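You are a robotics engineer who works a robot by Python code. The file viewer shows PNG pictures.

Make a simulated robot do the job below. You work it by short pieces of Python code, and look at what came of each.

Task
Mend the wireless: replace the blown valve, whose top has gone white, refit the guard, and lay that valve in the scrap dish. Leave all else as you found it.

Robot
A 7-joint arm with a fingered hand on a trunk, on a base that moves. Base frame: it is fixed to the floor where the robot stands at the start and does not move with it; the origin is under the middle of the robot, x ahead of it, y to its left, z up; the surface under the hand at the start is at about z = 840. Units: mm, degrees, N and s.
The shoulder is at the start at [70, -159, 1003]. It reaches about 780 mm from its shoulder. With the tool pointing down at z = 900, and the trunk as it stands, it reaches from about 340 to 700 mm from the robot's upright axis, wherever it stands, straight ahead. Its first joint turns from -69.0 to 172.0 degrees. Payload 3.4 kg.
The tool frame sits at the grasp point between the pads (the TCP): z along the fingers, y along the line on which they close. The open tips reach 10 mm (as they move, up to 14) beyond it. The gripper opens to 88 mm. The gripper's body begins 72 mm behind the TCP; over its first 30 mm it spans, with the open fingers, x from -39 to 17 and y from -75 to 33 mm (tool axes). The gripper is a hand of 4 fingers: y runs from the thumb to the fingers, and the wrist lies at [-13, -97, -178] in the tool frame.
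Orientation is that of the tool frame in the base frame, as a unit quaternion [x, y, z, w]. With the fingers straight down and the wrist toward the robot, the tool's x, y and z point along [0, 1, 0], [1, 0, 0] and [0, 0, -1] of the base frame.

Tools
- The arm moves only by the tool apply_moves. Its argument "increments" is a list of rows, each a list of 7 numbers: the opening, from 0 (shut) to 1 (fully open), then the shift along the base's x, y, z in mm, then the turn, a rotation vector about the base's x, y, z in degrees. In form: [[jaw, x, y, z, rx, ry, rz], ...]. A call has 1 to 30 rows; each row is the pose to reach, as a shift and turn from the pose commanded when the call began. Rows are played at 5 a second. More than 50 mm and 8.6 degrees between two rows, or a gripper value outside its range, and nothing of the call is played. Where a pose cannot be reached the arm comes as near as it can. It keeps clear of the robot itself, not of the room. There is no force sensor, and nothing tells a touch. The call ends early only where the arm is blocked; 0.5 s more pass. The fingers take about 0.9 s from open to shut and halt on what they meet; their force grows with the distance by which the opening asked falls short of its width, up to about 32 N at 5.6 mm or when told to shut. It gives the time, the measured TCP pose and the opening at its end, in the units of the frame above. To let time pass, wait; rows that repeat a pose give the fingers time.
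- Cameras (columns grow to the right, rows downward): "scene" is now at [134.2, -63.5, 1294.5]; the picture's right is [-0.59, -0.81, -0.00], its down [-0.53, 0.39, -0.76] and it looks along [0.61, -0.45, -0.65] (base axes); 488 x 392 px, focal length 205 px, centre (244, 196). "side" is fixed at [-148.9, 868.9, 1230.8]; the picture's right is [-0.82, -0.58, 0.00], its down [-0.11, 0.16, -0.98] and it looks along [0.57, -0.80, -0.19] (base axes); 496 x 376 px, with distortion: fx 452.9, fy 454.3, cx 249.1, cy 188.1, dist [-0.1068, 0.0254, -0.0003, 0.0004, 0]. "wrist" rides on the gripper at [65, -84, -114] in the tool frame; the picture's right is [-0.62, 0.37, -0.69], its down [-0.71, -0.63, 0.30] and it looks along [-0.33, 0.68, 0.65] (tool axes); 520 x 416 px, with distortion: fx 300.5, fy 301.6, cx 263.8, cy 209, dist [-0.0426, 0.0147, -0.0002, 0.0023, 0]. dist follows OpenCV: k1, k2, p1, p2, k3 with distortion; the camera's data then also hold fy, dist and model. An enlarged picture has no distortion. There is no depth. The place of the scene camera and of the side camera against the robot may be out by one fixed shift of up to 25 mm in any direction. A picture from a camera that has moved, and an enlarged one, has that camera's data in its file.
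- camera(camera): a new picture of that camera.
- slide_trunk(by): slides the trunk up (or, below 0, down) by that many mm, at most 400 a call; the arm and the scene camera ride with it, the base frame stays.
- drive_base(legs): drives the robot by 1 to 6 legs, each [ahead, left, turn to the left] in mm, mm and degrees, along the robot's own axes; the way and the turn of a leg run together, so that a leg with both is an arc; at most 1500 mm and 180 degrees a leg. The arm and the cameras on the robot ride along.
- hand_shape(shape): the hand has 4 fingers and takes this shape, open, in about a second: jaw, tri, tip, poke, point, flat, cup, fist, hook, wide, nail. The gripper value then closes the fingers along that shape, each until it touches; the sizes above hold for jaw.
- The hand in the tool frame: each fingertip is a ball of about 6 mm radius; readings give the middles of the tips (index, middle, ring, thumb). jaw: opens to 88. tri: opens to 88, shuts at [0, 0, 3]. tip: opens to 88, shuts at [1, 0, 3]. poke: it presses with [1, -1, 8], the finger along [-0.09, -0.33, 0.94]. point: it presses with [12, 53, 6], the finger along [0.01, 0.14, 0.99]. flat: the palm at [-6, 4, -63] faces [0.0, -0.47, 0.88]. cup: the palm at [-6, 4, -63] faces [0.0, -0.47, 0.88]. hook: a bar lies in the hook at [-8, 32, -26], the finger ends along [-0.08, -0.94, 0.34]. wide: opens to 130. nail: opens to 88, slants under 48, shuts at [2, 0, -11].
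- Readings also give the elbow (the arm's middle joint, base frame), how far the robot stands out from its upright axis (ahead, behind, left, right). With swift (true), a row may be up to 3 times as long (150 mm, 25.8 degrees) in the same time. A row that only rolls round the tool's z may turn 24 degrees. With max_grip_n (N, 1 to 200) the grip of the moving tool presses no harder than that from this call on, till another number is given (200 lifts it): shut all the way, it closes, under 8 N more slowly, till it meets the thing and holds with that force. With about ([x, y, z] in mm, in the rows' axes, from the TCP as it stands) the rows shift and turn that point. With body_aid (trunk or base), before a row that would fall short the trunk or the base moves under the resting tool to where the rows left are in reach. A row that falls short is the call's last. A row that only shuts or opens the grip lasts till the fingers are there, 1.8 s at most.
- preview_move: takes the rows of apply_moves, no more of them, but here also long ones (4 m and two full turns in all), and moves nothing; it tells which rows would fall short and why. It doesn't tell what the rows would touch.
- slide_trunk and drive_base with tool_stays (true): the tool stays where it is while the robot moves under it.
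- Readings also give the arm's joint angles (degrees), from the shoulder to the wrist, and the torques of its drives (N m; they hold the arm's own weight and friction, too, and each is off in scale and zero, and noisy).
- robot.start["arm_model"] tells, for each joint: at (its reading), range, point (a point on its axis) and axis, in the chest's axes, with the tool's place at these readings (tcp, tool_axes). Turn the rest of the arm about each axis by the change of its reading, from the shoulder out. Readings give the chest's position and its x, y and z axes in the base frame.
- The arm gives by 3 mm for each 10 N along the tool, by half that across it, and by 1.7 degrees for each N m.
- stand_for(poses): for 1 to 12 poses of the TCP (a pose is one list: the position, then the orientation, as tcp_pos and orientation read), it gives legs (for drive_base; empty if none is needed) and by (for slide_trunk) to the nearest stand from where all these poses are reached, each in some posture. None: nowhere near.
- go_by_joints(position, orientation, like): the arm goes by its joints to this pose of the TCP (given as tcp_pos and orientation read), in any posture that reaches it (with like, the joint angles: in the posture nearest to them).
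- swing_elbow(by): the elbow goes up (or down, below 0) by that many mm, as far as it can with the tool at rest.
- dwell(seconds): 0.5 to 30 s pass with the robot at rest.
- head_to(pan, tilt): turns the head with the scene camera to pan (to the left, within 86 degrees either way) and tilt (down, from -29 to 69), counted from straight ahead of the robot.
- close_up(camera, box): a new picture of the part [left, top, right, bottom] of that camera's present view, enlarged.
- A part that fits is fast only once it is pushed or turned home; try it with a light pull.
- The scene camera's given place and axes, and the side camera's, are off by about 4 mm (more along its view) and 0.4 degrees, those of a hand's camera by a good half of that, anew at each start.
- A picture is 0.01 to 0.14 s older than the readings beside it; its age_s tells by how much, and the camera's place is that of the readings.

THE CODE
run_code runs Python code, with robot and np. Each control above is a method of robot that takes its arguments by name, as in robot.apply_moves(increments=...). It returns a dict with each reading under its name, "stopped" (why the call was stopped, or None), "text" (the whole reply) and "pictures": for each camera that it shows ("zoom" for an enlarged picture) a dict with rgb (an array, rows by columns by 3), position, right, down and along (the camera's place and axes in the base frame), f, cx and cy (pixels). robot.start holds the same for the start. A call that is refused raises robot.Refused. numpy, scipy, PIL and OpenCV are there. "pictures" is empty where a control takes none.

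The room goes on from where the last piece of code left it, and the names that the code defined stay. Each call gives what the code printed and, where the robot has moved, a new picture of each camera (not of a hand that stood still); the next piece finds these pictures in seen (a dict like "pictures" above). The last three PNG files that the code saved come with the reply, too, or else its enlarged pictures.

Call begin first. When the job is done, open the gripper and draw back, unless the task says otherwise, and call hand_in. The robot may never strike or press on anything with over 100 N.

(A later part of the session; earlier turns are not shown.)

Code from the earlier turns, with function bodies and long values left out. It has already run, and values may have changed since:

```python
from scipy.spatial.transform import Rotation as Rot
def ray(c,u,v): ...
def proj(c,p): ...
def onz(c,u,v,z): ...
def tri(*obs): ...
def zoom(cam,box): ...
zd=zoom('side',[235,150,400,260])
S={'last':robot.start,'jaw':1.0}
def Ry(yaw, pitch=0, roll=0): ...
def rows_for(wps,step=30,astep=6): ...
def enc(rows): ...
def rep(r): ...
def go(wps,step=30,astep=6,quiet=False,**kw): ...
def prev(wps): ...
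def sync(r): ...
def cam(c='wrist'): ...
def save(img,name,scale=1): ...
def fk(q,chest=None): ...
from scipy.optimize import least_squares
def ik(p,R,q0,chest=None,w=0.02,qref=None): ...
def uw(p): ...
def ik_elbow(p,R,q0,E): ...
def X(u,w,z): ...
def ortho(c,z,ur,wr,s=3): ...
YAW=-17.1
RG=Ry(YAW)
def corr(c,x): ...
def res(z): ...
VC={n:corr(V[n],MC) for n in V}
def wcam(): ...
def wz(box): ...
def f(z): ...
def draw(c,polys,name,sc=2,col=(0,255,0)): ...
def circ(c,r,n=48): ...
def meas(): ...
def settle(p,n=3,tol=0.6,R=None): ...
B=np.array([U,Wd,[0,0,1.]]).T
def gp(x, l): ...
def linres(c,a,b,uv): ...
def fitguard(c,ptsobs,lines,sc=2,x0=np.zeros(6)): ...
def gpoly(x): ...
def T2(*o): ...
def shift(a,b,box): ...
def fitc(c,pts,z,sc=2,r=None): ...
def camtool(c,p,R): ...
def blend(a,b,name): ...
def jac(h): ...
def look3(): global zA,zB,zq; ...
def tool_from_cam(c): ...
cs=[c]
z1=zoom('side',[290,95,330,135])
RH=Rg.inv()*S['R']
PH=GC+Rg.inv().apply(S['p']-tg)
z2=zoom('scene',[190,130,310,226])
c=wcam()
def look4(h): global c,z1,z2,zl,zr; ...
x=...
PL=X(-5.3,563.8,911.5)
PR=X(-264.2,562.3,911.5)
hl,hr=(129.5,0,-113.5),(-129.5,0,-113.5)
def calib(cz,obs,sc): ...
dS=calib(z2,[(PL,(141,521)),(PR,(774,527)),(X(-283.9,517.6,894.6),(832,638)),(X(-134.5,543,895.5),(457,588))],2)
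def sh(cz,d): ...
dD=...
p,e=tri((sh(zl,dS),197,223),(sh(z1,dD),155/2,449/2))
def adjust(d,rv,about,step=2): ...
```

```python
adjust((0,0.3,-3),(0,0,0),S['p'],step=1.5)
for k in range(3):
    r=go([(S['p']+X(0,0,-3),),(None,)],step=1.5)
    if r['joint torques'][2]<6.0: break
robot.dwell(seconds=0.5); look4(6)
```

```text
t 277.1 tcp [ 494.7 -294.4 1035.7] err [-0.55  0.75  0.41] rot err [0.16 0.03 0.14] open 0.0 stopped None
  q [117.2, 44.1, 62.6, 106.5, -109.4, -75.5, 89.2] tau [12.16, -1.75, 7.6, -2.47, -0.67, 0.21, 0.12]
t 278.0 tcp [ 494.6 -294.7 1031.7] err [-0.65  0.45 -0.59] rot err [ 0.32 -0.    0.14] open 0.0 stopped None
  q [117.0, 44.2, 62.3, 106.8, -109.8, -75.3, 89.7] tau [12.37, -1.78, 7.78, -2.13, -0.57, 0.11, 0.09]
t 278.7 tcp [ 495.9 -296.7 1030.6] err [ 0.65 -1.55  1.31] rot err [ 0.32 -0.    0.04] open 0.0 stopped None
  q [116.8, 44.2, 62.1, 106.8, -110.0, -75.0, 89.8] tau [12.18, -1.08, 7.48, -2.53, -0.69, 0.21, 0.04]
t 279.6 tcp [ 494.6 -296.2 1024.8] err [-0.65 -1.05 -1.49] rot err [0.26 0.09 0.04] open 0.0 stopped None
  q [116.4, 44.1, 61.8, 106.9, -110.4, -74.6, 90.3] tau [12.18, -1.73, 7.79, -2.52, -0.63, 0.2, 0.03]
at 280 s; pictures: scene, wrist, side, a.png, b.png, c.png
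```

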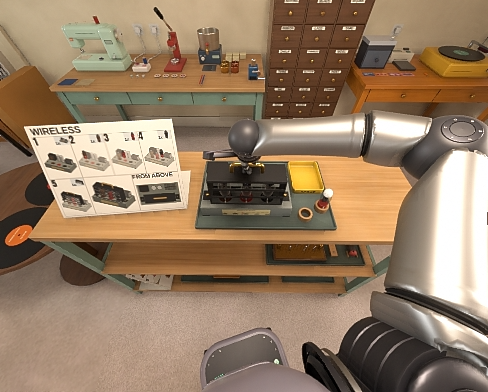

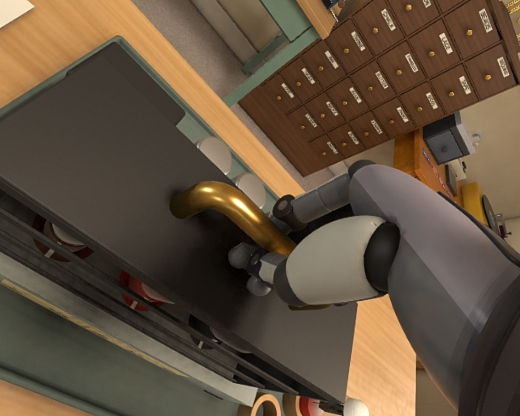

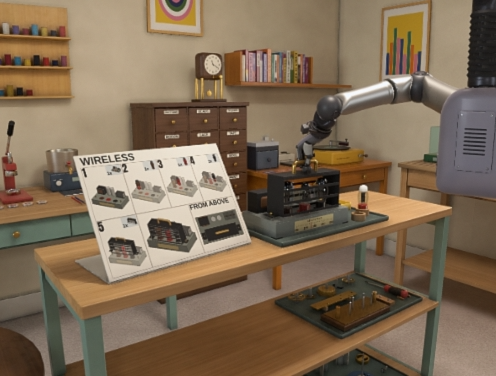

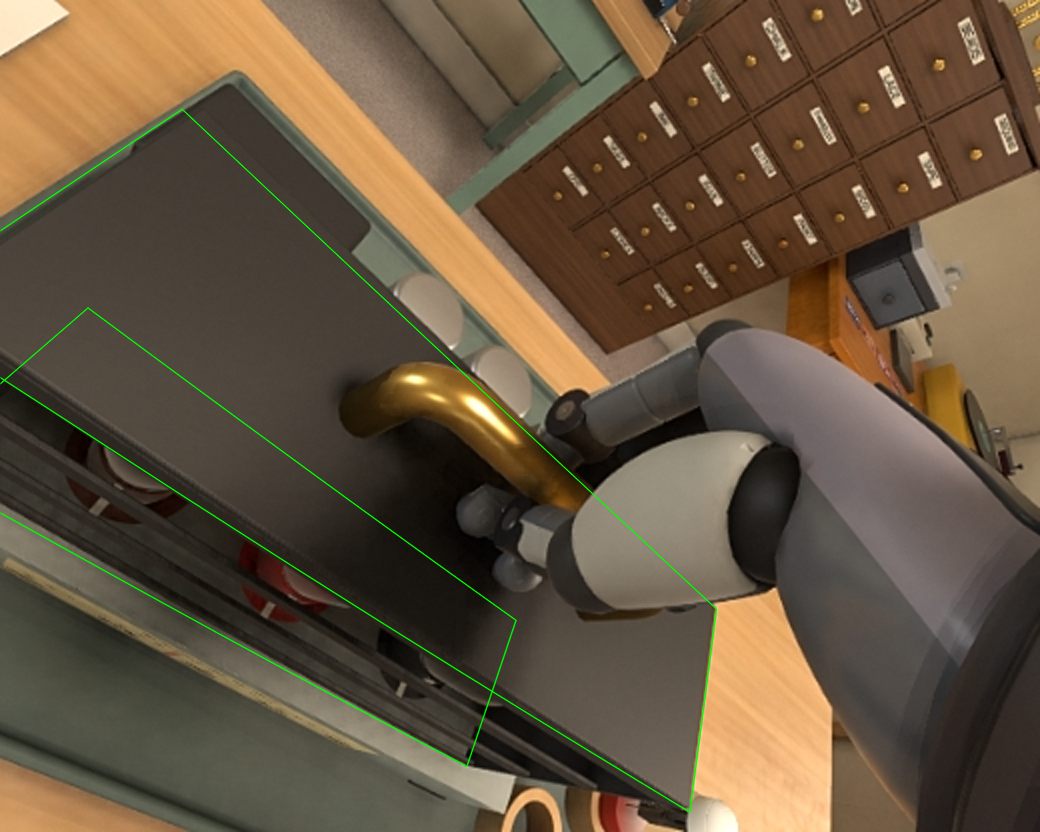

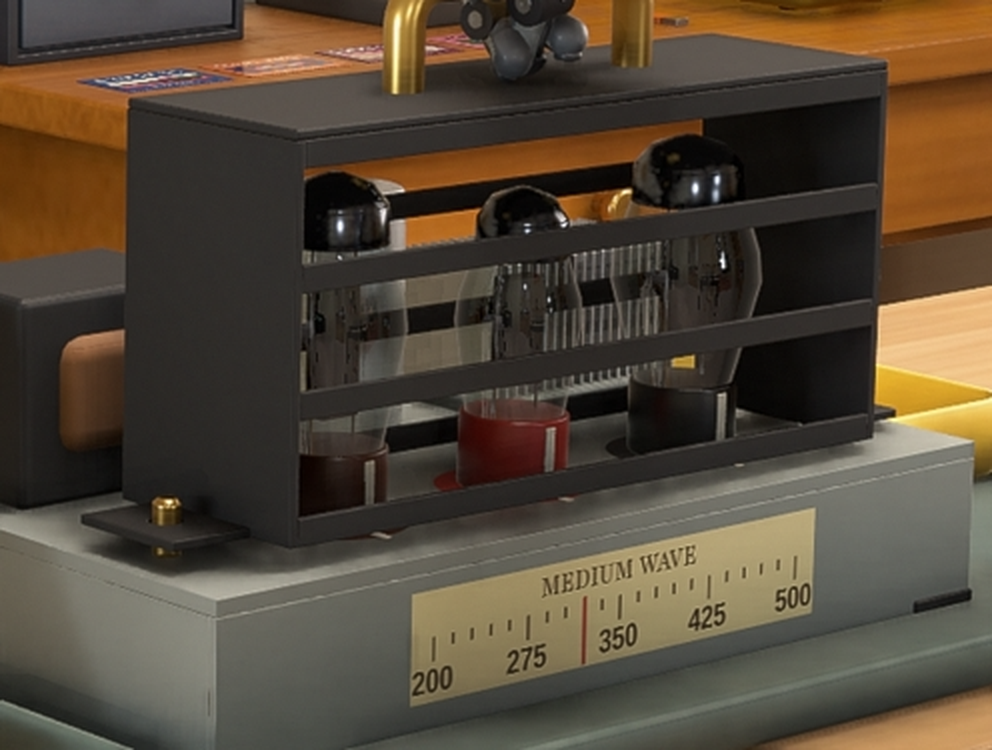

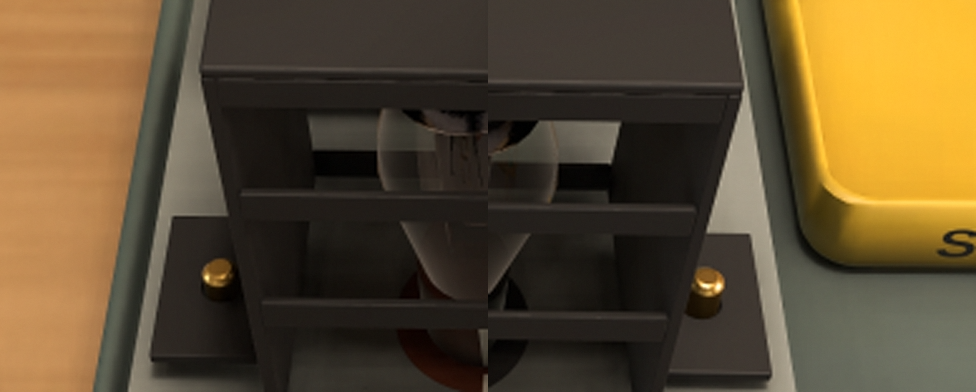

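```python
for k in range(6):
    r=go([(S['p']+X(0,0,-1.7),),(None,)],step=1.7)
    if r['joint torques'][2]<6.2: break
robot.dwell(seconds=0.5); look4(0)
```

```text
t 281.0 tcp [ 494.8 -295.9 1025.1] err [-0.45 -0.75  0.51] rot err [ 0.32 -0.    0.04] open 0.0 stopped None
  q [116.4, 44.1, 61.7, 107.0, -110.6, -74.5, 90.4] tau [12.95, -0.82, 7.56, -1.96, -0.66, 0.16, 0.08]
t 281.8 tcp [ 496.2 -295.5 1023.1] err [ 0.95 -0.35  0.21] rot err [ 0.06 -0.03 -0.02] open 0.0 stopped None
  q [116.2, 44.0, 61.5, 106.9, -110.8, -74.3, 90.6] tau [12.2, -1.73, 7.83, -2.46, -0.57, 0.19, 0.04]
t 282.5 tcp [ 495.4 -295.1 1021.9] err [0.15 0.05 0.71] rot err [ 0.06 -0.03 -0.02] open 0.0 stopped None
  q [116.1, 43.9, 61.4, 106.9, -110.9, -74.3, 90.7] tau [12.83, -0.85, 7.35, -1.93, -0.6, 0.16, 0.06]
t 283.2 tcp [ 495.5 -294.1 1020.1] err [0.25 1.05 0.61] rot err [-0.15  0.1   0.15] open 0.0 stopped None
  q [116.1, 43.9, 61.3, 107.1, -111.0, -74.3, 91.0] tau [11.86, -1.09, 7.01, -1.66, -0.33, 0.01, 0.15]
t 283.9 tcp [ 495.5 -294.1 1020. ] err [0.25 1.05 2.21] rot err [-0.03 -0.09  0.14] open 0.0 stopped None
  q [116.0, 43.8, 61.3, 107.0, -111.2, -74.2, 91.0] tau [9.34, -1.76, 5.53, -1.63, -0.01, 0.24, 0.17]
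at 284 s; pictures: scene, wrist, side, a.png, b.png, c.png
```

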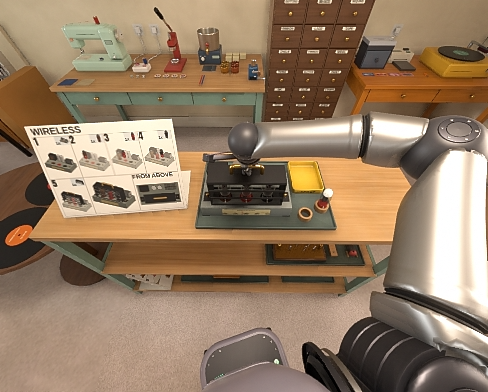

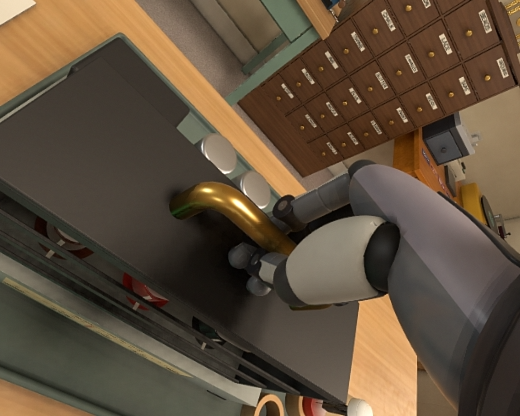

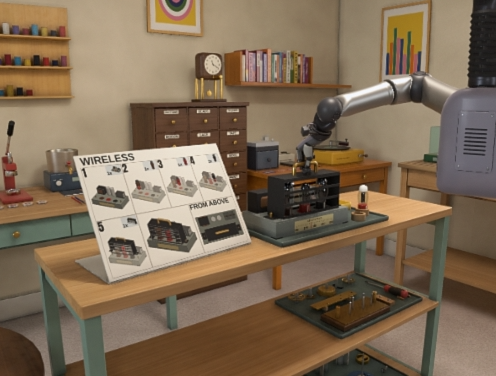

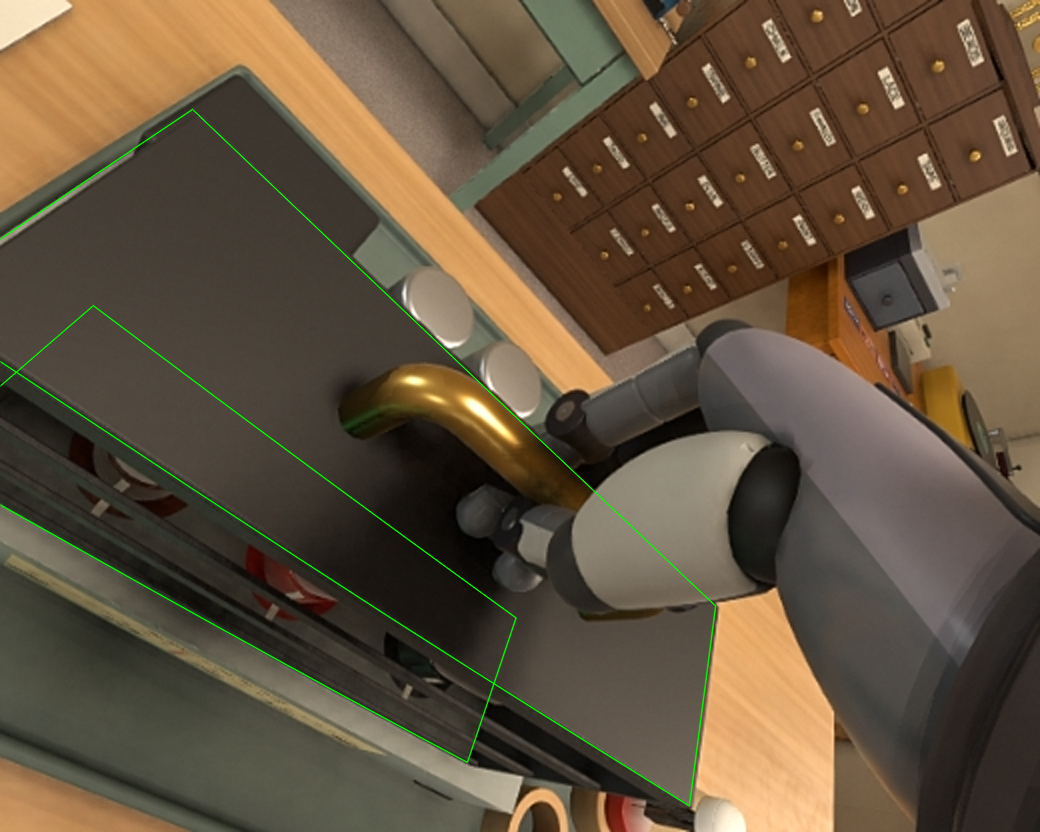

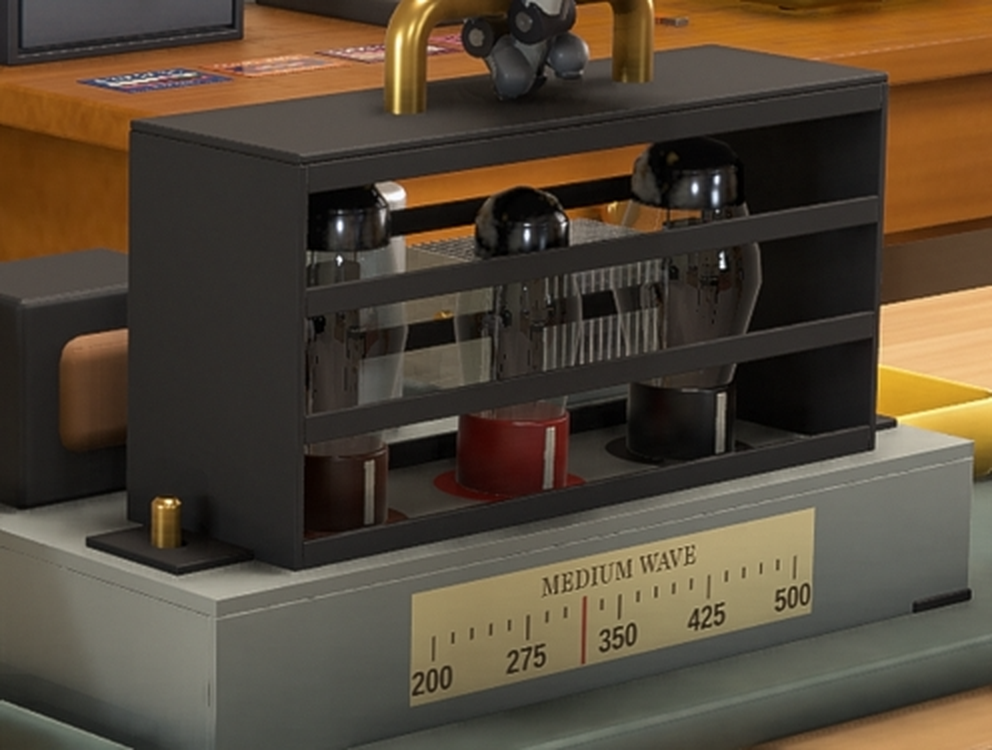

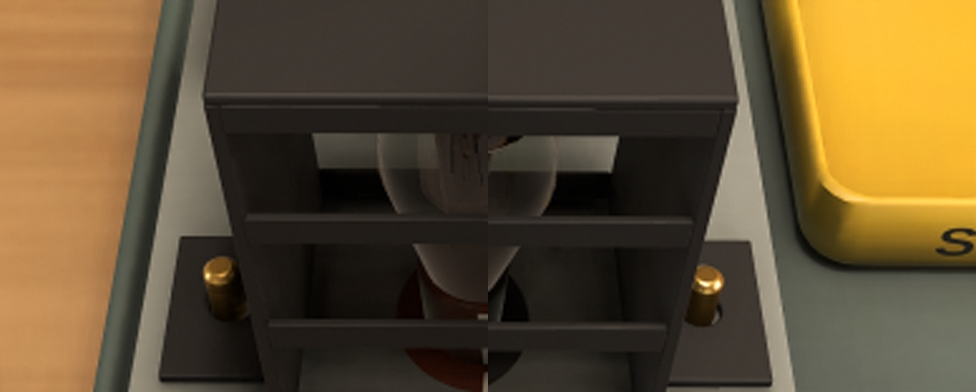

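```python
go([(S['p']+X(0,0,2),)],quiet=True)
for j,dz in ((0.08,0),(0.16,2),(0.3,2),(0.55,0)):
    r=go([(None,None,j),(None,)],quiet=True); print(j,r['opening'],r['fingertips'],r['tcp_pos'],r['joint torques'])
    if dz: go([(S['p']+X(0,0,dz),)],quiet=True)
go([(S['p']+X(0,3,70),)],step=10); robot.dwell(seconds=0.5)
zd2=zoom('side',[235,150,400,260]); blend(zd,zd2,'a.png')
```

```text
0.08 5.4 [[6.6, 2.2, 1.1], [-8.2, -4.8, -5.1], [-21.0, -3.8, -55.6], [-1.2, 3.7, -1.5]] [494.1, -294.2, 1021.3] [9.85, -1.1, 5.68, -1.18, 0.16, 0.03, 0.11]
0.16 15.0 [[6.8, 11.8, 3.5], [-6.8, 12.9, 2.5], [-20.2, -5.8, -45.8], [0.0, -13.3, 3.3]] [492.8, -293.6, 1023.0] [8.6, -0.53, 4.44, -1.56, -0.01, -0.03, 0.05]
0.3 27.7 [[6.8, 23.3, 4.0], [-6.7, 18.3, 3.0], [-20.6, -6.1, -46.7], [-0.1, -20.1, 2.1]] [494.0, -294.4, 1024.7] [8.84, -1.04, 4.6, -1.53, 0.13, -0.17, 0.0]
0.55 46.9 [[8.0, 30.3, 4.1], [-6.9, 29.7, 2.8], [-20.6, -6.1, -46.7], [0.1, -30.7, 2.4]] [494.1, -294.8, 1025.2] [11.1, -1.17, 6.65, -1.8, -0.3, 0.08, 0.06]
t 293.6 tcp [ 499.1 -295.4 1093.4] err [ 0.98  0.63 -0.39] rot err [0.16 0.03 0.14] open 46.9 stopped None
  q [123.1, 43.3, 65.1, 103.3, -102.4, -79.3, 83.5] tau [11.42, -1.37, 6.58, -2.0, -0.25, 0.06, 0.04]
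at 294 s; pictures: scene, wrist, side, a.png
```

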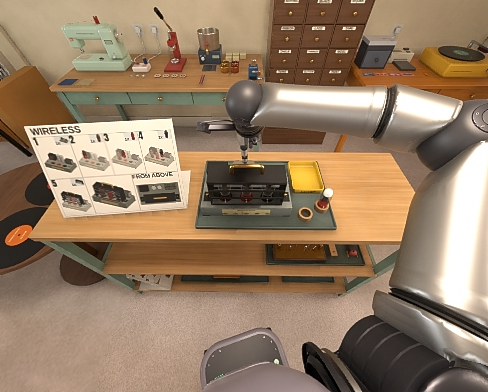

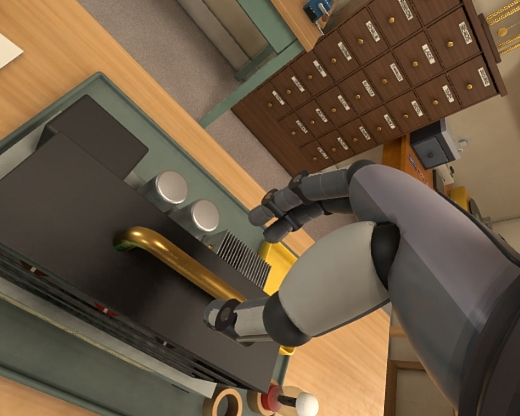

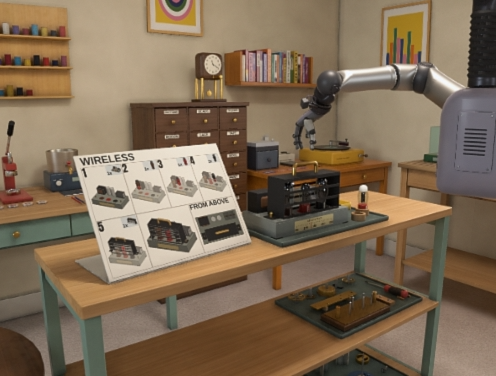

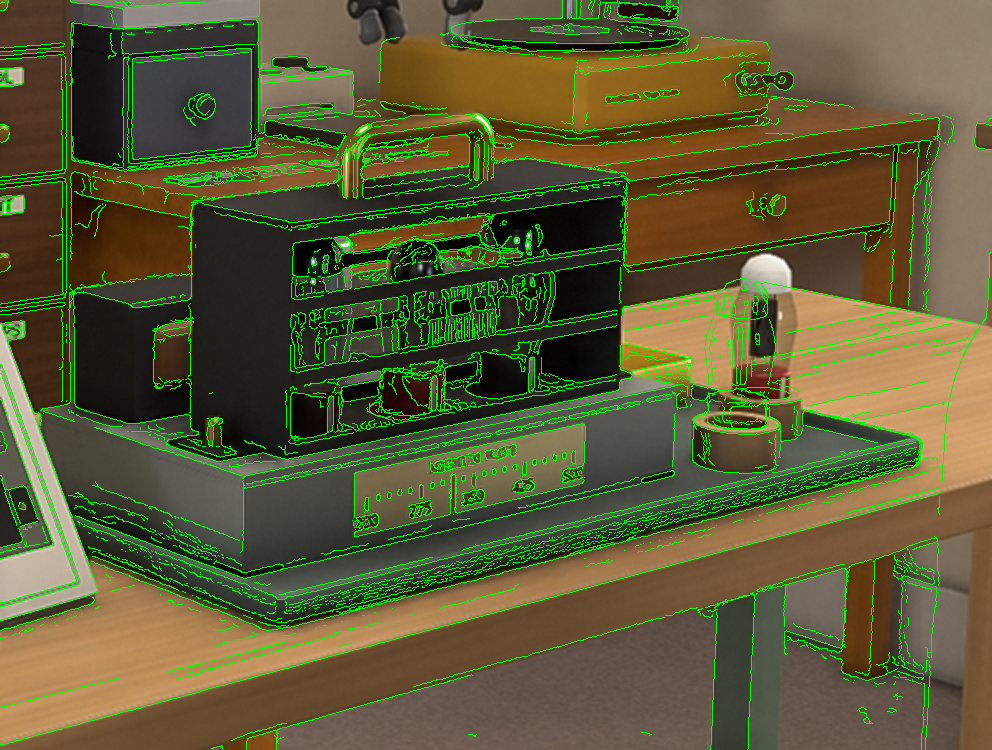

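```python
def T2(*o):
    p,e=tri(*[(VC[n],u/2,v/2) for n,u,v in o]); return uw(p),e
for n,uv in dict(BL=('k',480,268),FL=('k',318,310),FR=('k',408,490)).items(): print(n,uw(onz(VC[uv[0]],uv[1]/2,uv[2]/2,865)))
for n,uv in dict(BL=('m',457,222),FL=('m',327,335),FR=('m',465,487),BR=('m',559,350)).items(): print(n,uw(onz(VC[uv[0]],uv[1]/2,uv[2]/2,865)))
for sgn in (1,-1):
    R=Ry(YAW,0,sgn*52); print(sgn,'up in tool',R.inv().apply([0,0,1]))
RP=Ry(YAW+15,0,52) if Ry(YAW,0,52).inv().apply([0,0,1])[0]>0 else Ry(YAW+15,0,-52)
sg=1 if Ry(YAW,0,52).inv().apply([0,0,1])[0]>0 else -1
BV=X(-399,552.5,856.8)
q=np.array(S['last']['joint angles'])
for yw in (0,15,30):
    qq,e=ik(BV+[0,0,45],Ry(YAW+yw,0,sg*52),q); print(yw,qq.round(),round(e,1),[j.round() for j in fk(qq)[2][3::2]])
for yw in (55,70,90):
    qq,e=ik(X(-366,697,866),Ry(YAW+yw,0,-sg*35),q); print(yw,qq.round(),round(e,1),[j.round() for j in fk(qq)[2][3::2]])
```

```text
BL [-305.4   770.97  865.  ]
FL [-304.57  624.47  865.  ]
FR [-416.53  621.05  865.  ]
BL [-308.55  771.95  865.  ]
FL [-307.17  625.13  865.  ]
FR [-419.25  622.66  865.  ]
BR [-425.07  772.65  865.  ]
1 up in tool [ 0.79  0.   -0.62]
-1 up in tool [-0.79  0.   -0.62]
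0 [142. 100.  12.  83. -19. -34. -30.] 0.0 [array([  24., -585., 1135.]), array([ 275., -657., 1001.])]
15 [112.  74.  15.  68.  24. -55. -60.] 0.0 [array([ 116., -575., 1192.]), array([ 309., -688., 1001.])]
30 [ 86.  68.  45.  48.  11. -74. -57.] 0.0 [array([ 149., -560., 1156.]), array([ 349., -710., 1001.])]
55 [  92.   63.   54.   74. -111.  -10.  -13.] 0.0 [array([ 176., -547., 1173.]), array([ 426., -542., 1019.])]
70 [ 109.   38.   -2.   67. -101.   30.    7.] 0.0 [array([ 245., -481., 1228.]), array([ 427., -577., 1019.])]
90 [  99.   40.    3.   48. -125.   50.   17.] 0.0 [array([ 243., -488., 1189.]), array([ 443., -620., 1019.])]
at 294 s; pictures: none, as the robot has not moved
```

```python
RP=Ry(YAW-5,0,50); RL=Ry(YAW+62,0,-37)
DC=X(-365,697,845)
path=[(X(-399,552,1093),RG),(BV+[0,0,140],RP),(BV+[0,0,45],RP),(BV+[0,0,140],RP),(X(-385,640,1010),Ry(YAW+25,0,5)),(DC+[0,0,120],RL),(DC+[0,0,20],RL)]
rows=rows_for(path,120,20); print(len(rows))
print(robot.preview_move(increments=enc(rows))['text'])
q=np.array(S['last']['joint angles'])
for j,p,R in rows:
    q,e=ik(p,R,q); print(uw(p).round(),q.round(),round(e,1),[uw(j).round() for j in fk(q)[2][3::2]])
```

```text
15
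every row is in reach
fingertips at the last pose, as now bent (base frame): [[578.0, -530.0, 857.0], [586.0, -538.0, 867.0], [547.0, -550.0, 915.0], [538.0, -577.0, 863.0]]
[-224.  559. 1094.] [ 130.   62.   59.  112. -105.  -77.   72.] 0.0 [array([-473.,  308., 1273.]), array([-226.,  466., 1274.])]
[-311.  556. 1093.] [ 123.   80.   70.  115. -109.  -78.   55.] 0.0 [array([-526.,  260., 1218.]), array([-319.,  461., 1272.])]
[-399.  552. 1093.] [ 130.   94.   68.  111. -107.  -77.   35.] 0.0 [array([-551.,  212., 1182.]), array([-412.,  455., 1271.])]
[-399.  552. 1061.] [127. 101.  65. 109. -98. -64.  34.] 0.0 [array([-558.,  184., 1159.]), array([-459.,  452., 1227.])]
[-399.  552. 1029.] [122. 106.  62. 105. -82. -49.  27.] 0.0 [array([-561.,  162., 1146.]), array([-501.,  448., 1170.])]
[-399.  552.  997.] [126. 109.  50.  98. -58. -39.  10.] 0.0 [array([-560.,  152., 1129.]), array([-534.,  443., 1101.])]
[-399.  552.  902.] [126. 100.  27.  89. -21. -26. -26.] 0.0 [array([-556.,  185., 1143.]), array([-534.,  443., 1006.])]
[-399.  552.  997.] [112. 106.  59.  98. -50. -35.   6.] 0.0 [array([-563.,  156., 1152.]), array([-534.,  443., 1101.])]
[-394.  582. 1001.] [109.  96.  64.  92. -58. -40.   2.] 0.0 [array([-555.,  200., 1172.]), array([-515.,  488., 1135.])]
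[-390.  611. 1006.] [109.  86.  66.  85. -67. -46.  -3.] 0.0 [array([-539.,  241., 1188.]), array([-487.,  529., 1164.])]
[-385.  640. 1010.] [110.  77.  66.  79. -74. -50.  -9.] 0.0 [array([-516.,  278., 1204.]), array([-451.,  564., 1186.])]
[-378.  659.  995.] [109.  75.  63.  81. -79. -41. -21.] 0.0 [array([-511.,  285., 1204.]), array([-431.,  565., 1167.])]
[-372.  678.  980.] [108.  73.  60.  82. -83. -32. -33.] 0.0 [array([-505.,  292., 1203.]), array([-415.,  565., 1143.])]
[-365.  697.  965.] [106.  71.  56.  82. -86. -22. -47.] 0.0 [array([-498.,  301., 1200.]), array([-405.,  566., 1115.])]
[-365.  697.  865.] [ 91.  63.  53.  73. -68.  -6. -61.] 0.0 [array([-473.,  327., 1171.]), array([-405.,  566., 1015.])]
at 294 s; pictures: scene, wrist, side
```

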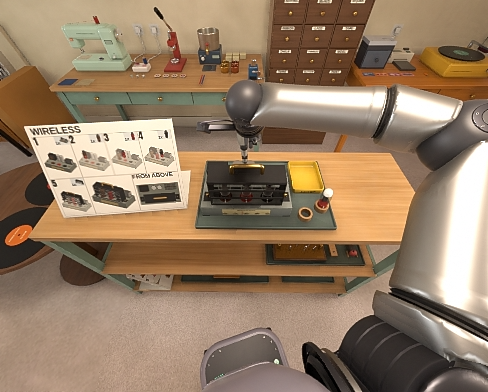

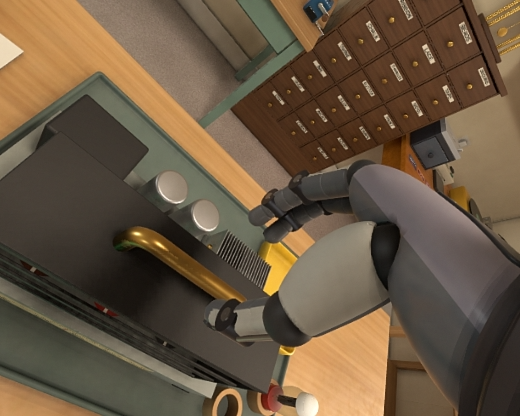

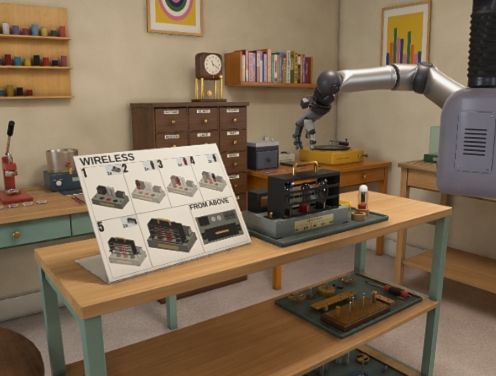

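```python
go([(X(-399,540,1090),RG,0.68)],step=30)
go([(X(-399,540,1020),RG)],step=20); robot.dwell(seconds=0.5); VC['q']=wcam()
r=robot.head_to(pan=-30,tilt=52)
go([(BV+[0,0,135],RP)],step=20); robot.dwell(seconds=0.5); VC['r']=wcam()
save(VC['q']['rgb'],'a.png',2);save(VC['r']['rgb'],'b.png',2)
```

```text
t 297.2 tcp [ 400.4 -537.1 1089.9] err [ 1.59  3.04 -0.1 ] rot err [ 0.2  -0.28  0.01] open 59.0 stopped None
  q [136.8, 95.3, 61.4, 114.2, -108.1, -77.8, 36.3] tau [4.87, -7.0, 6.6, -0.75, -0.08, 0.51, 0.1]
t 298.5 tcp [ 399.2 -541.6 1021.3] err [ 0.39 -1.46  1.3 ] rot err [ 0.2  -0.28  0.17] open 59.0 stopped None
  q [131.5, 99.3, 54.9, 116.4, -115.2, -68.0, 38.5] tau [4.53, -6.31, 6.78, -0.23, -0.21, 0.48, 0.11]
t 302.4 tcp [ 410.3 -543.5  992.7] err [-0.45  0.32  0.9 ] rot err [0.04 0.05 0.18] open 59.0 stopped None
  q [137.5, 111.8, 42.2, 97.5, -65.2, -42.5, 13.6] tau [4.19, -7.19, 6.89, 0.78, 0.47, 0.37, 0.0]
at 303 s; pictures: scene, wrist, side, a.png, b.png
```

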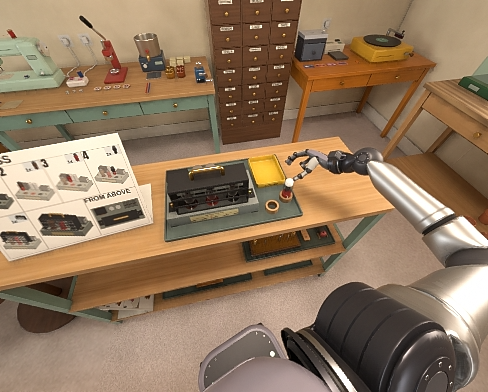

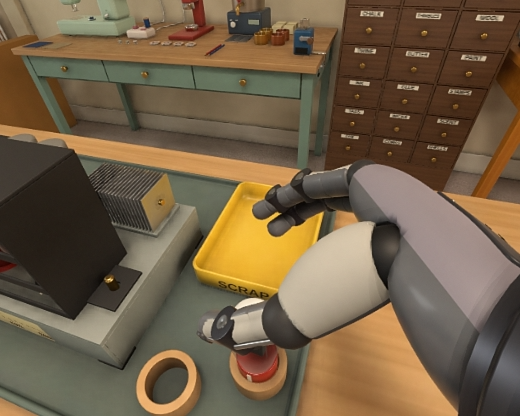

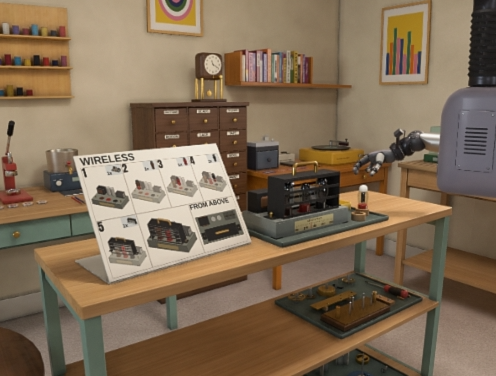

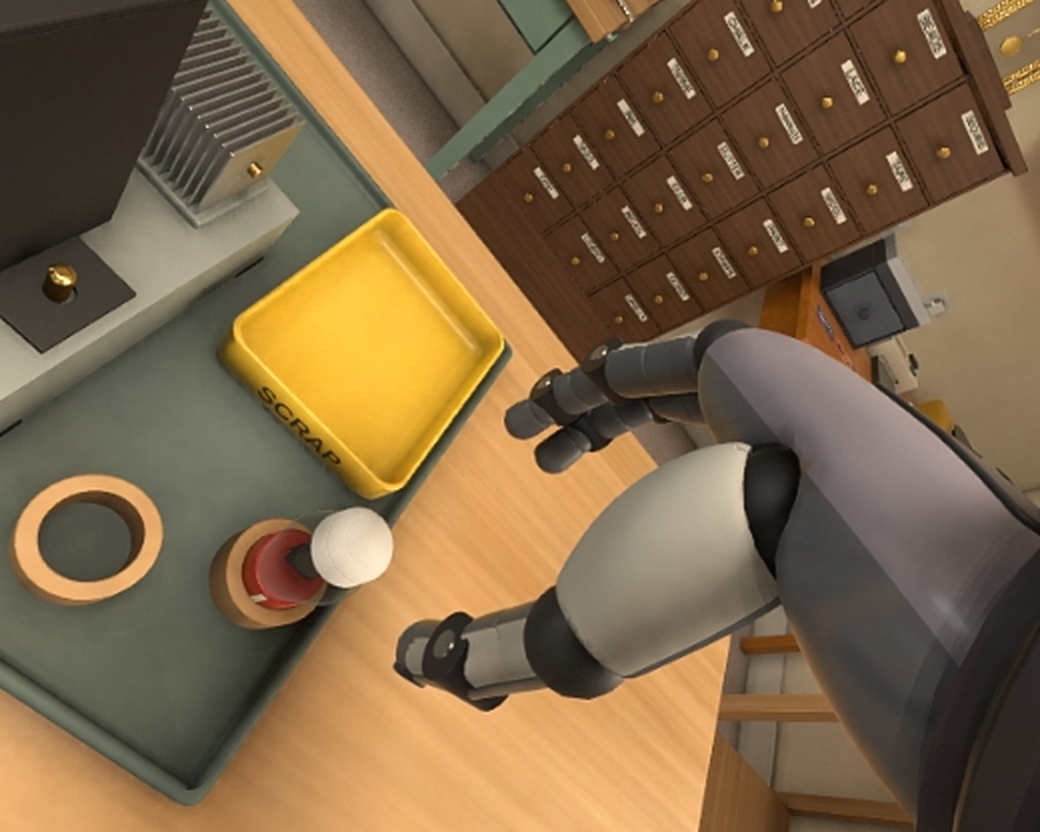

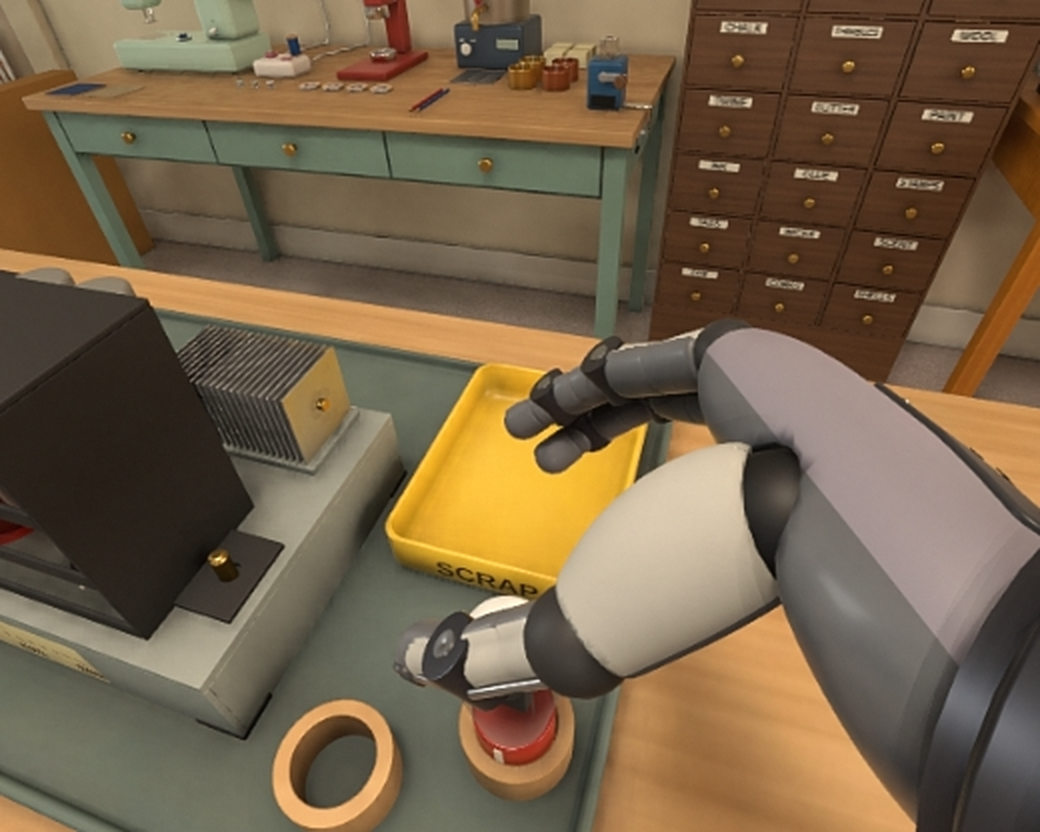

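```python
print('dome',uw(onz(VC['q'],352/2,547/2,934)),'base top',fitc(VC['q'],[(252,570),(265,542),(290,530),(262,596),(290,604),(320,585)],877))
AX=X(-399.3,552.3,856.8+45)
PP=AX-RP.apply([0,0,6])
go([(PP+[0,0,40],RP)],step=12)
go([(PP,RP)],step=8); robot.dwell(seconds=0.5)
z2=wz([140,150,380,342]); z1=zoom('side',[340,170,410,225]); z3=zoom('scene',[260,160,330,216])
```

```text
dome [-397.15  552.23  934.  ] base top (array([-397.99,  553.36,   15.85]), array([ 0.19, -0.58,  0.28,  0.5 , -0.57,  0.17]))
t 304.6 tcp [ 408.4 -550.5  946.9] err [-0.34 -2.19  1.24] rot err [0.17 0.14 0.13] open 59.0 stopped None
  q [142.1, 113.3, 32.6, 93.4, -61.7, -39.7, 5.2] tau [4.04, -7.78, 7.28, 1.51, 0.35, 0.32, 0.08]
t 306.0 tcp [ 409.7 -548.   905.1] err [ 0.96  0.31 -0.56] rot err [0.17 0.14 0.13] open 59.0 stopped None
  q [148.6, 114.6, 22.0, 89.0, -58.4, -37.0, -2.3] tau [4.27, -8.35, 6.57, 1.17, 0.4, 0.38, 0.02]
at 307 s; pictures: scene, wrist, side, 469_zoom.png, 470_zoom.png, 471_zoom.png
```

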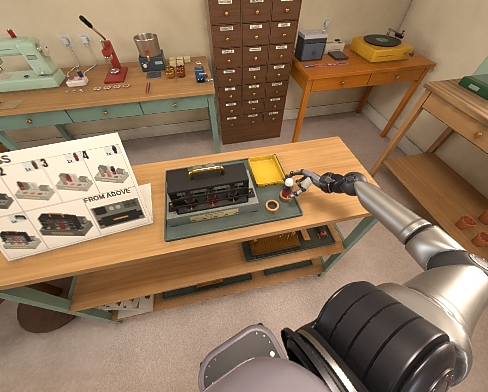

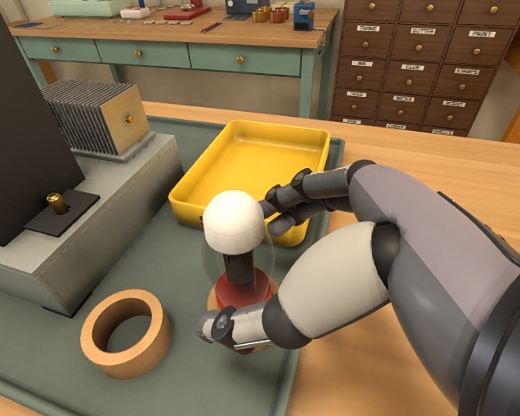

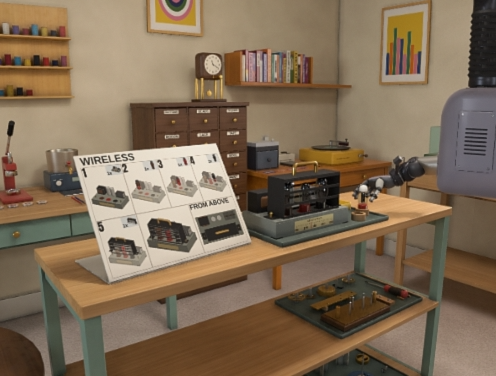

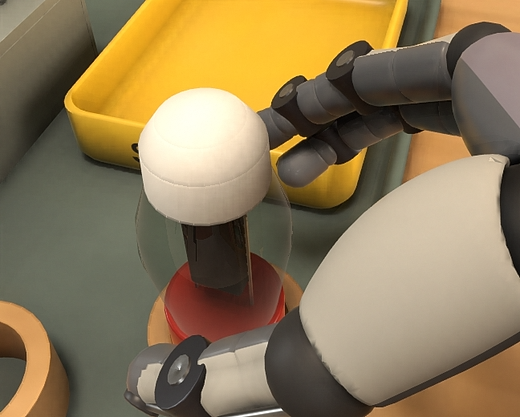

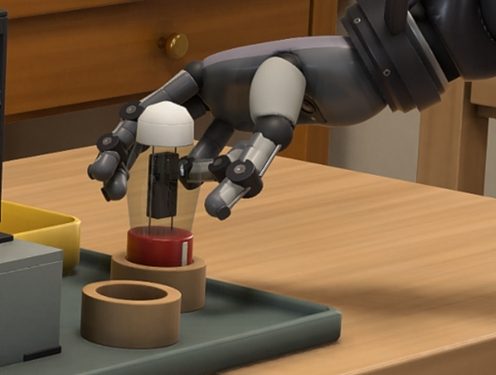

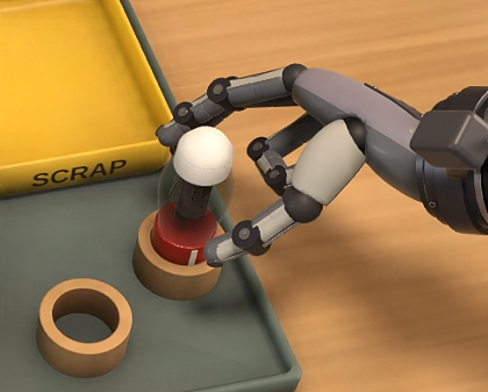

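```python
go([(S['p']+X(1.2,0,0),)],quiet=True)
r=go([(None,None,0.47),(None,)],max_grip_n=12,quiet=True)
r=go([(None,None,0.0),(None,),(None,)],max_grip_n=12); print(r['fingertips'])
r=go([(S['p']+X(0,0,10),)],step=3); robot.dwell(seconds=0.5); print(r['fingertips'])
z2=wz([140,150,380,342]); z1=zoom('side',[340,170,410,225]); z3=zoom('scene',[260,160,330,216])
```

```text
t 309.8 tcp [ 409.9 -546.9  905.5] err [ 0.8   0.26 -0.16] rot err [0.17 0.14 0.13] open 26.1 stopped None
  q [148.6, 114.6, 21.9, 89.2, -58.5, -36.7, -2.1] tau [3.83, -8.92, 6.97, 1.56, 0.48, 0.33, 0.08]
[[8.2, 18.8, 4.5], [-7.1, 17.3, 3.2], [-21.0, -5.2, -51.4], [-0.6, -22.3, 1.8]]
t 311.2 tcp [ 408.6 -549.   914.4] err [-0.5  -1.84 -1.26] rot err [0.17 0.14 0.13] open 26.0 stopped None
  q [146.5, 113.8, 24.4, 90.2, -58.5, -37.0, -0.8] tau [4.45, -9.08, 6.79, 1.06, 0.53, 0.29, 0.02]
[[8.2, 18.8, 4.5], [-7.1, 17.3, 3.2], [-21.8, -3.9, -55.0], [-0.6, -22.3, 1.8]]
at 312 s; pictures: scene, wrist, side, 478_zoom.png, 479_zoom.png, 480_zoom.png
```

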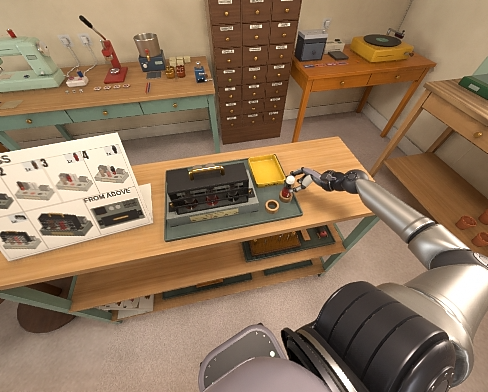

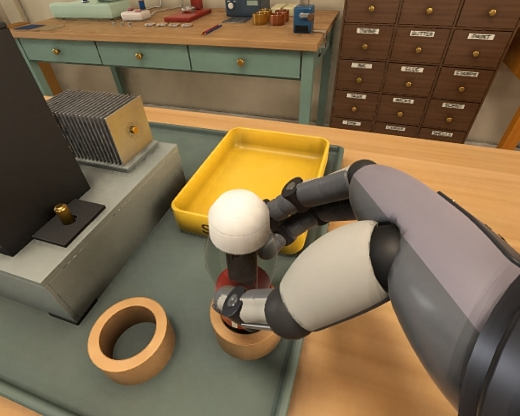

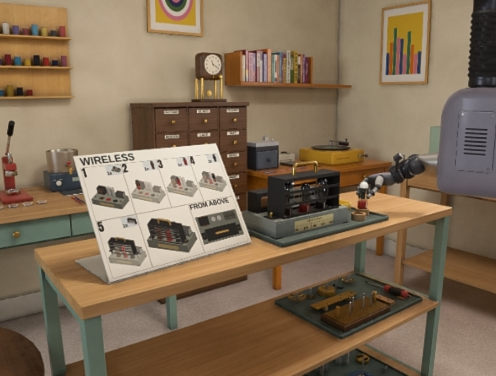

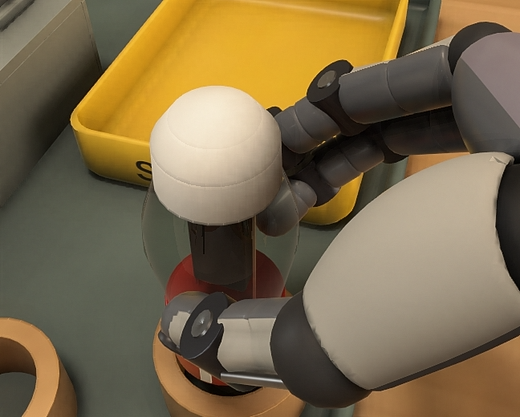

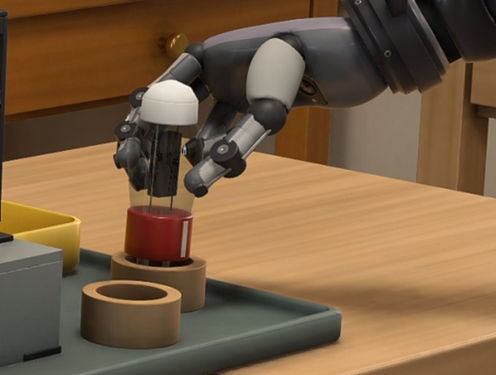

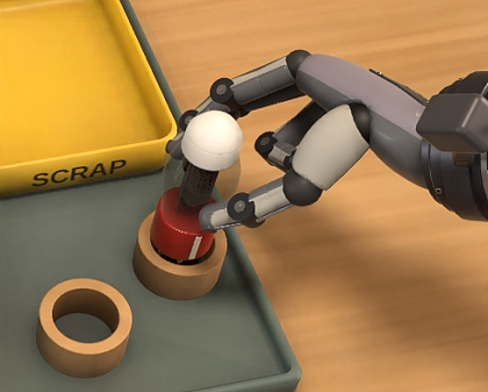

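```python
ref=wcam()
r=go([(S['p']+X(0,0,45),)],step=7); print(r['fingertips'])
print(shift(ref,wcam(),(212,192,268,250)))
r=go([(X(-375,670,960),Ry(YAW+20,0,15))],step=12,astep=4); print(r['fingertips'])
r=go([(DC+[0,0,95],RL)],step=12,astep=4); print(r['fingertips'])
robot.dwell(seconds=0.5); c=wcam(); print(shift(ref,c,(212,192,268,250)))
z1=zoom('side',[315,150,405,218]); z3=zoom('scene',[235,135,315,199])
```

```text
t 313.6 tcp [ 409.7 -546.7  959.9] err [ 0.6   0.46 -0.76] rot err [0.17 0.14 0.13] open 26.0 stopped None
  q [140.1, 112.3, 35.7, 94.8, -62.4, -40.0, 7.7] tau [3.59, -8.33, 7.41, 1.22, 0.45, 0.36, 0.07]
[[8.2, 18.8, 4.5], [-7.1, 17.3, 3.2], [-21.8, -3.9, -55.0], [-0.6, -22.3, 1.8]]
(array([0.4, 0.2]), 0.99)
t 316.3 tcp [ 530.3 -555.8  959.1] err [ 0.18 -0.37 -0.9 ] rot err [-0.29  0.01  0.05] open 26.1 stopped None
  q [119.9, 56.9, 22.8, 63.5, -16.0, -35.0, -36.1] tau [11.14, -4.99, 5.0, -2.94, 0.28, 0.37, 0.11]
[[7.2, 18.6, 3.9], [-8.5, 16.8, 3.1], [-21.0, -3.0, -54.5], [-0.6, -22.3, 1.8]]
t 320.1 tcp [ 560.2 -554.   940.6] err [ 1.34 -0.19  0.6 ] rot err [-0.08  0.05  0.16] open 26.1 stopped None
  q [120.1, 58.7, 24.2, 79.5, -43.2, -6.3, -73.9] tau [10.18, -3.83, 6.07, -2.84, 0.04, 0.5, 0.03]
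[[7.2, 18.6, 3.9], [-8.5, 16.8, 3.1], [-21.0, -3.0, -54.5], [-0.6, -22.3, 1.8]]
(array([ 1.6, 12.4]), 0.77)
at 321 s; pictures: scene, wrist, side, 489_zoom.png, 490_zoom.png
```

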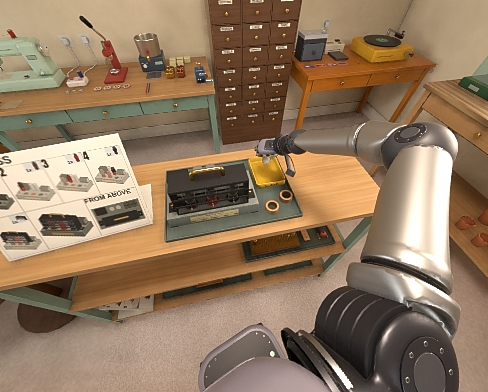

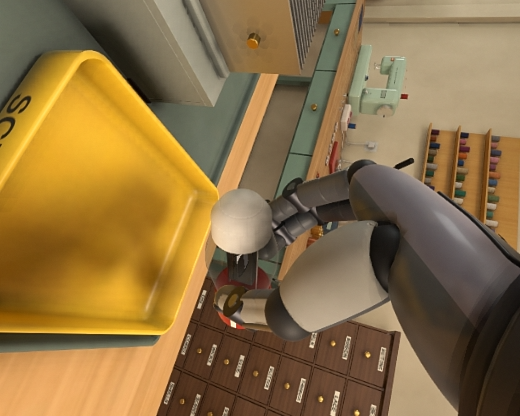

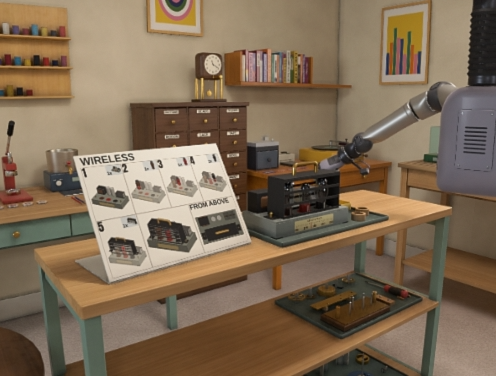

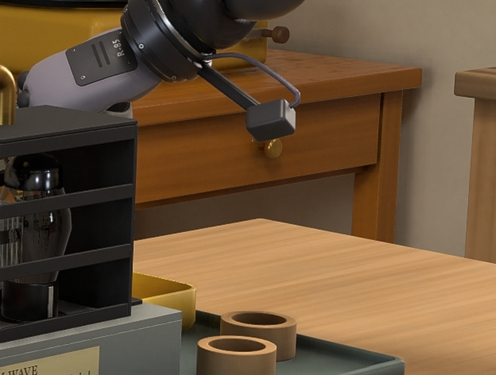

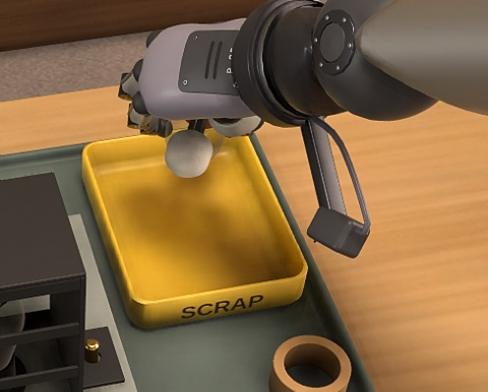

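```python
ax_t=RP.inv().apply([0,0,1]); ad=RL.apply(ax_t); print('axis',uw(ad))
A=X(-366,697,863.5)+8*np.array([ad[0],ad[1],0])
PLAY=A-RL.apply([0,0,6]); print(uw(PLAY),'dome end',uw(A+42.5*ad),'pin end',uw(A-58*ad),'cam',uw(PLAY+RL.apply([66,-85,-114])))
go([(PLAY+[0,0,35],RL)],step=10)
go([(PLAY+[0,0,11],RL)],step=5); robot.dwell(seconds=0.5)
z2=wz([100,120,360,368]); z1=zoom('side',[320,175,390,228]); z3=zoom('scene',[240,145,310,201])
```

```text
axis [ 0.47 -0.88  0.05]
[-360.55  686.76  868.29] dome end [-342.32  652.47  865.72] pin end [-389.44  741.09  860.46] cam [-378.65  539.74  919.62]
t 322.0 tcp [ 552.8 -546.7  902.5] err [ 2.42 -0.15 -0.79] rot err [ 0.08 -0.14  0.25] open 26.1 stopped None
  q [113.5, 59.0, 26.8, 80.1, -43.3, -1.4, -74.8] tau [10.1, -3.17, 5.85, -2.34, 0.09, 0.51, 0.05]
t 323.4 tcp [ 552.2 -547.8  878.6] err [ 1.82 -1.25 -0.69] rot err [-0.02 -0.09  0.21] open 25.6 stopped None
  q [105.4, 60.0, 33.9, 77.5, -44.5, -0.8, -76.6] tau [10.15, -1.68, 6.0, -2.51, 0.04, 0.57, 0.02]
at 324 s; pictures: scene, wrist, side, 495_zoom.png, 496_zoom.png, 497_zoom.png
```

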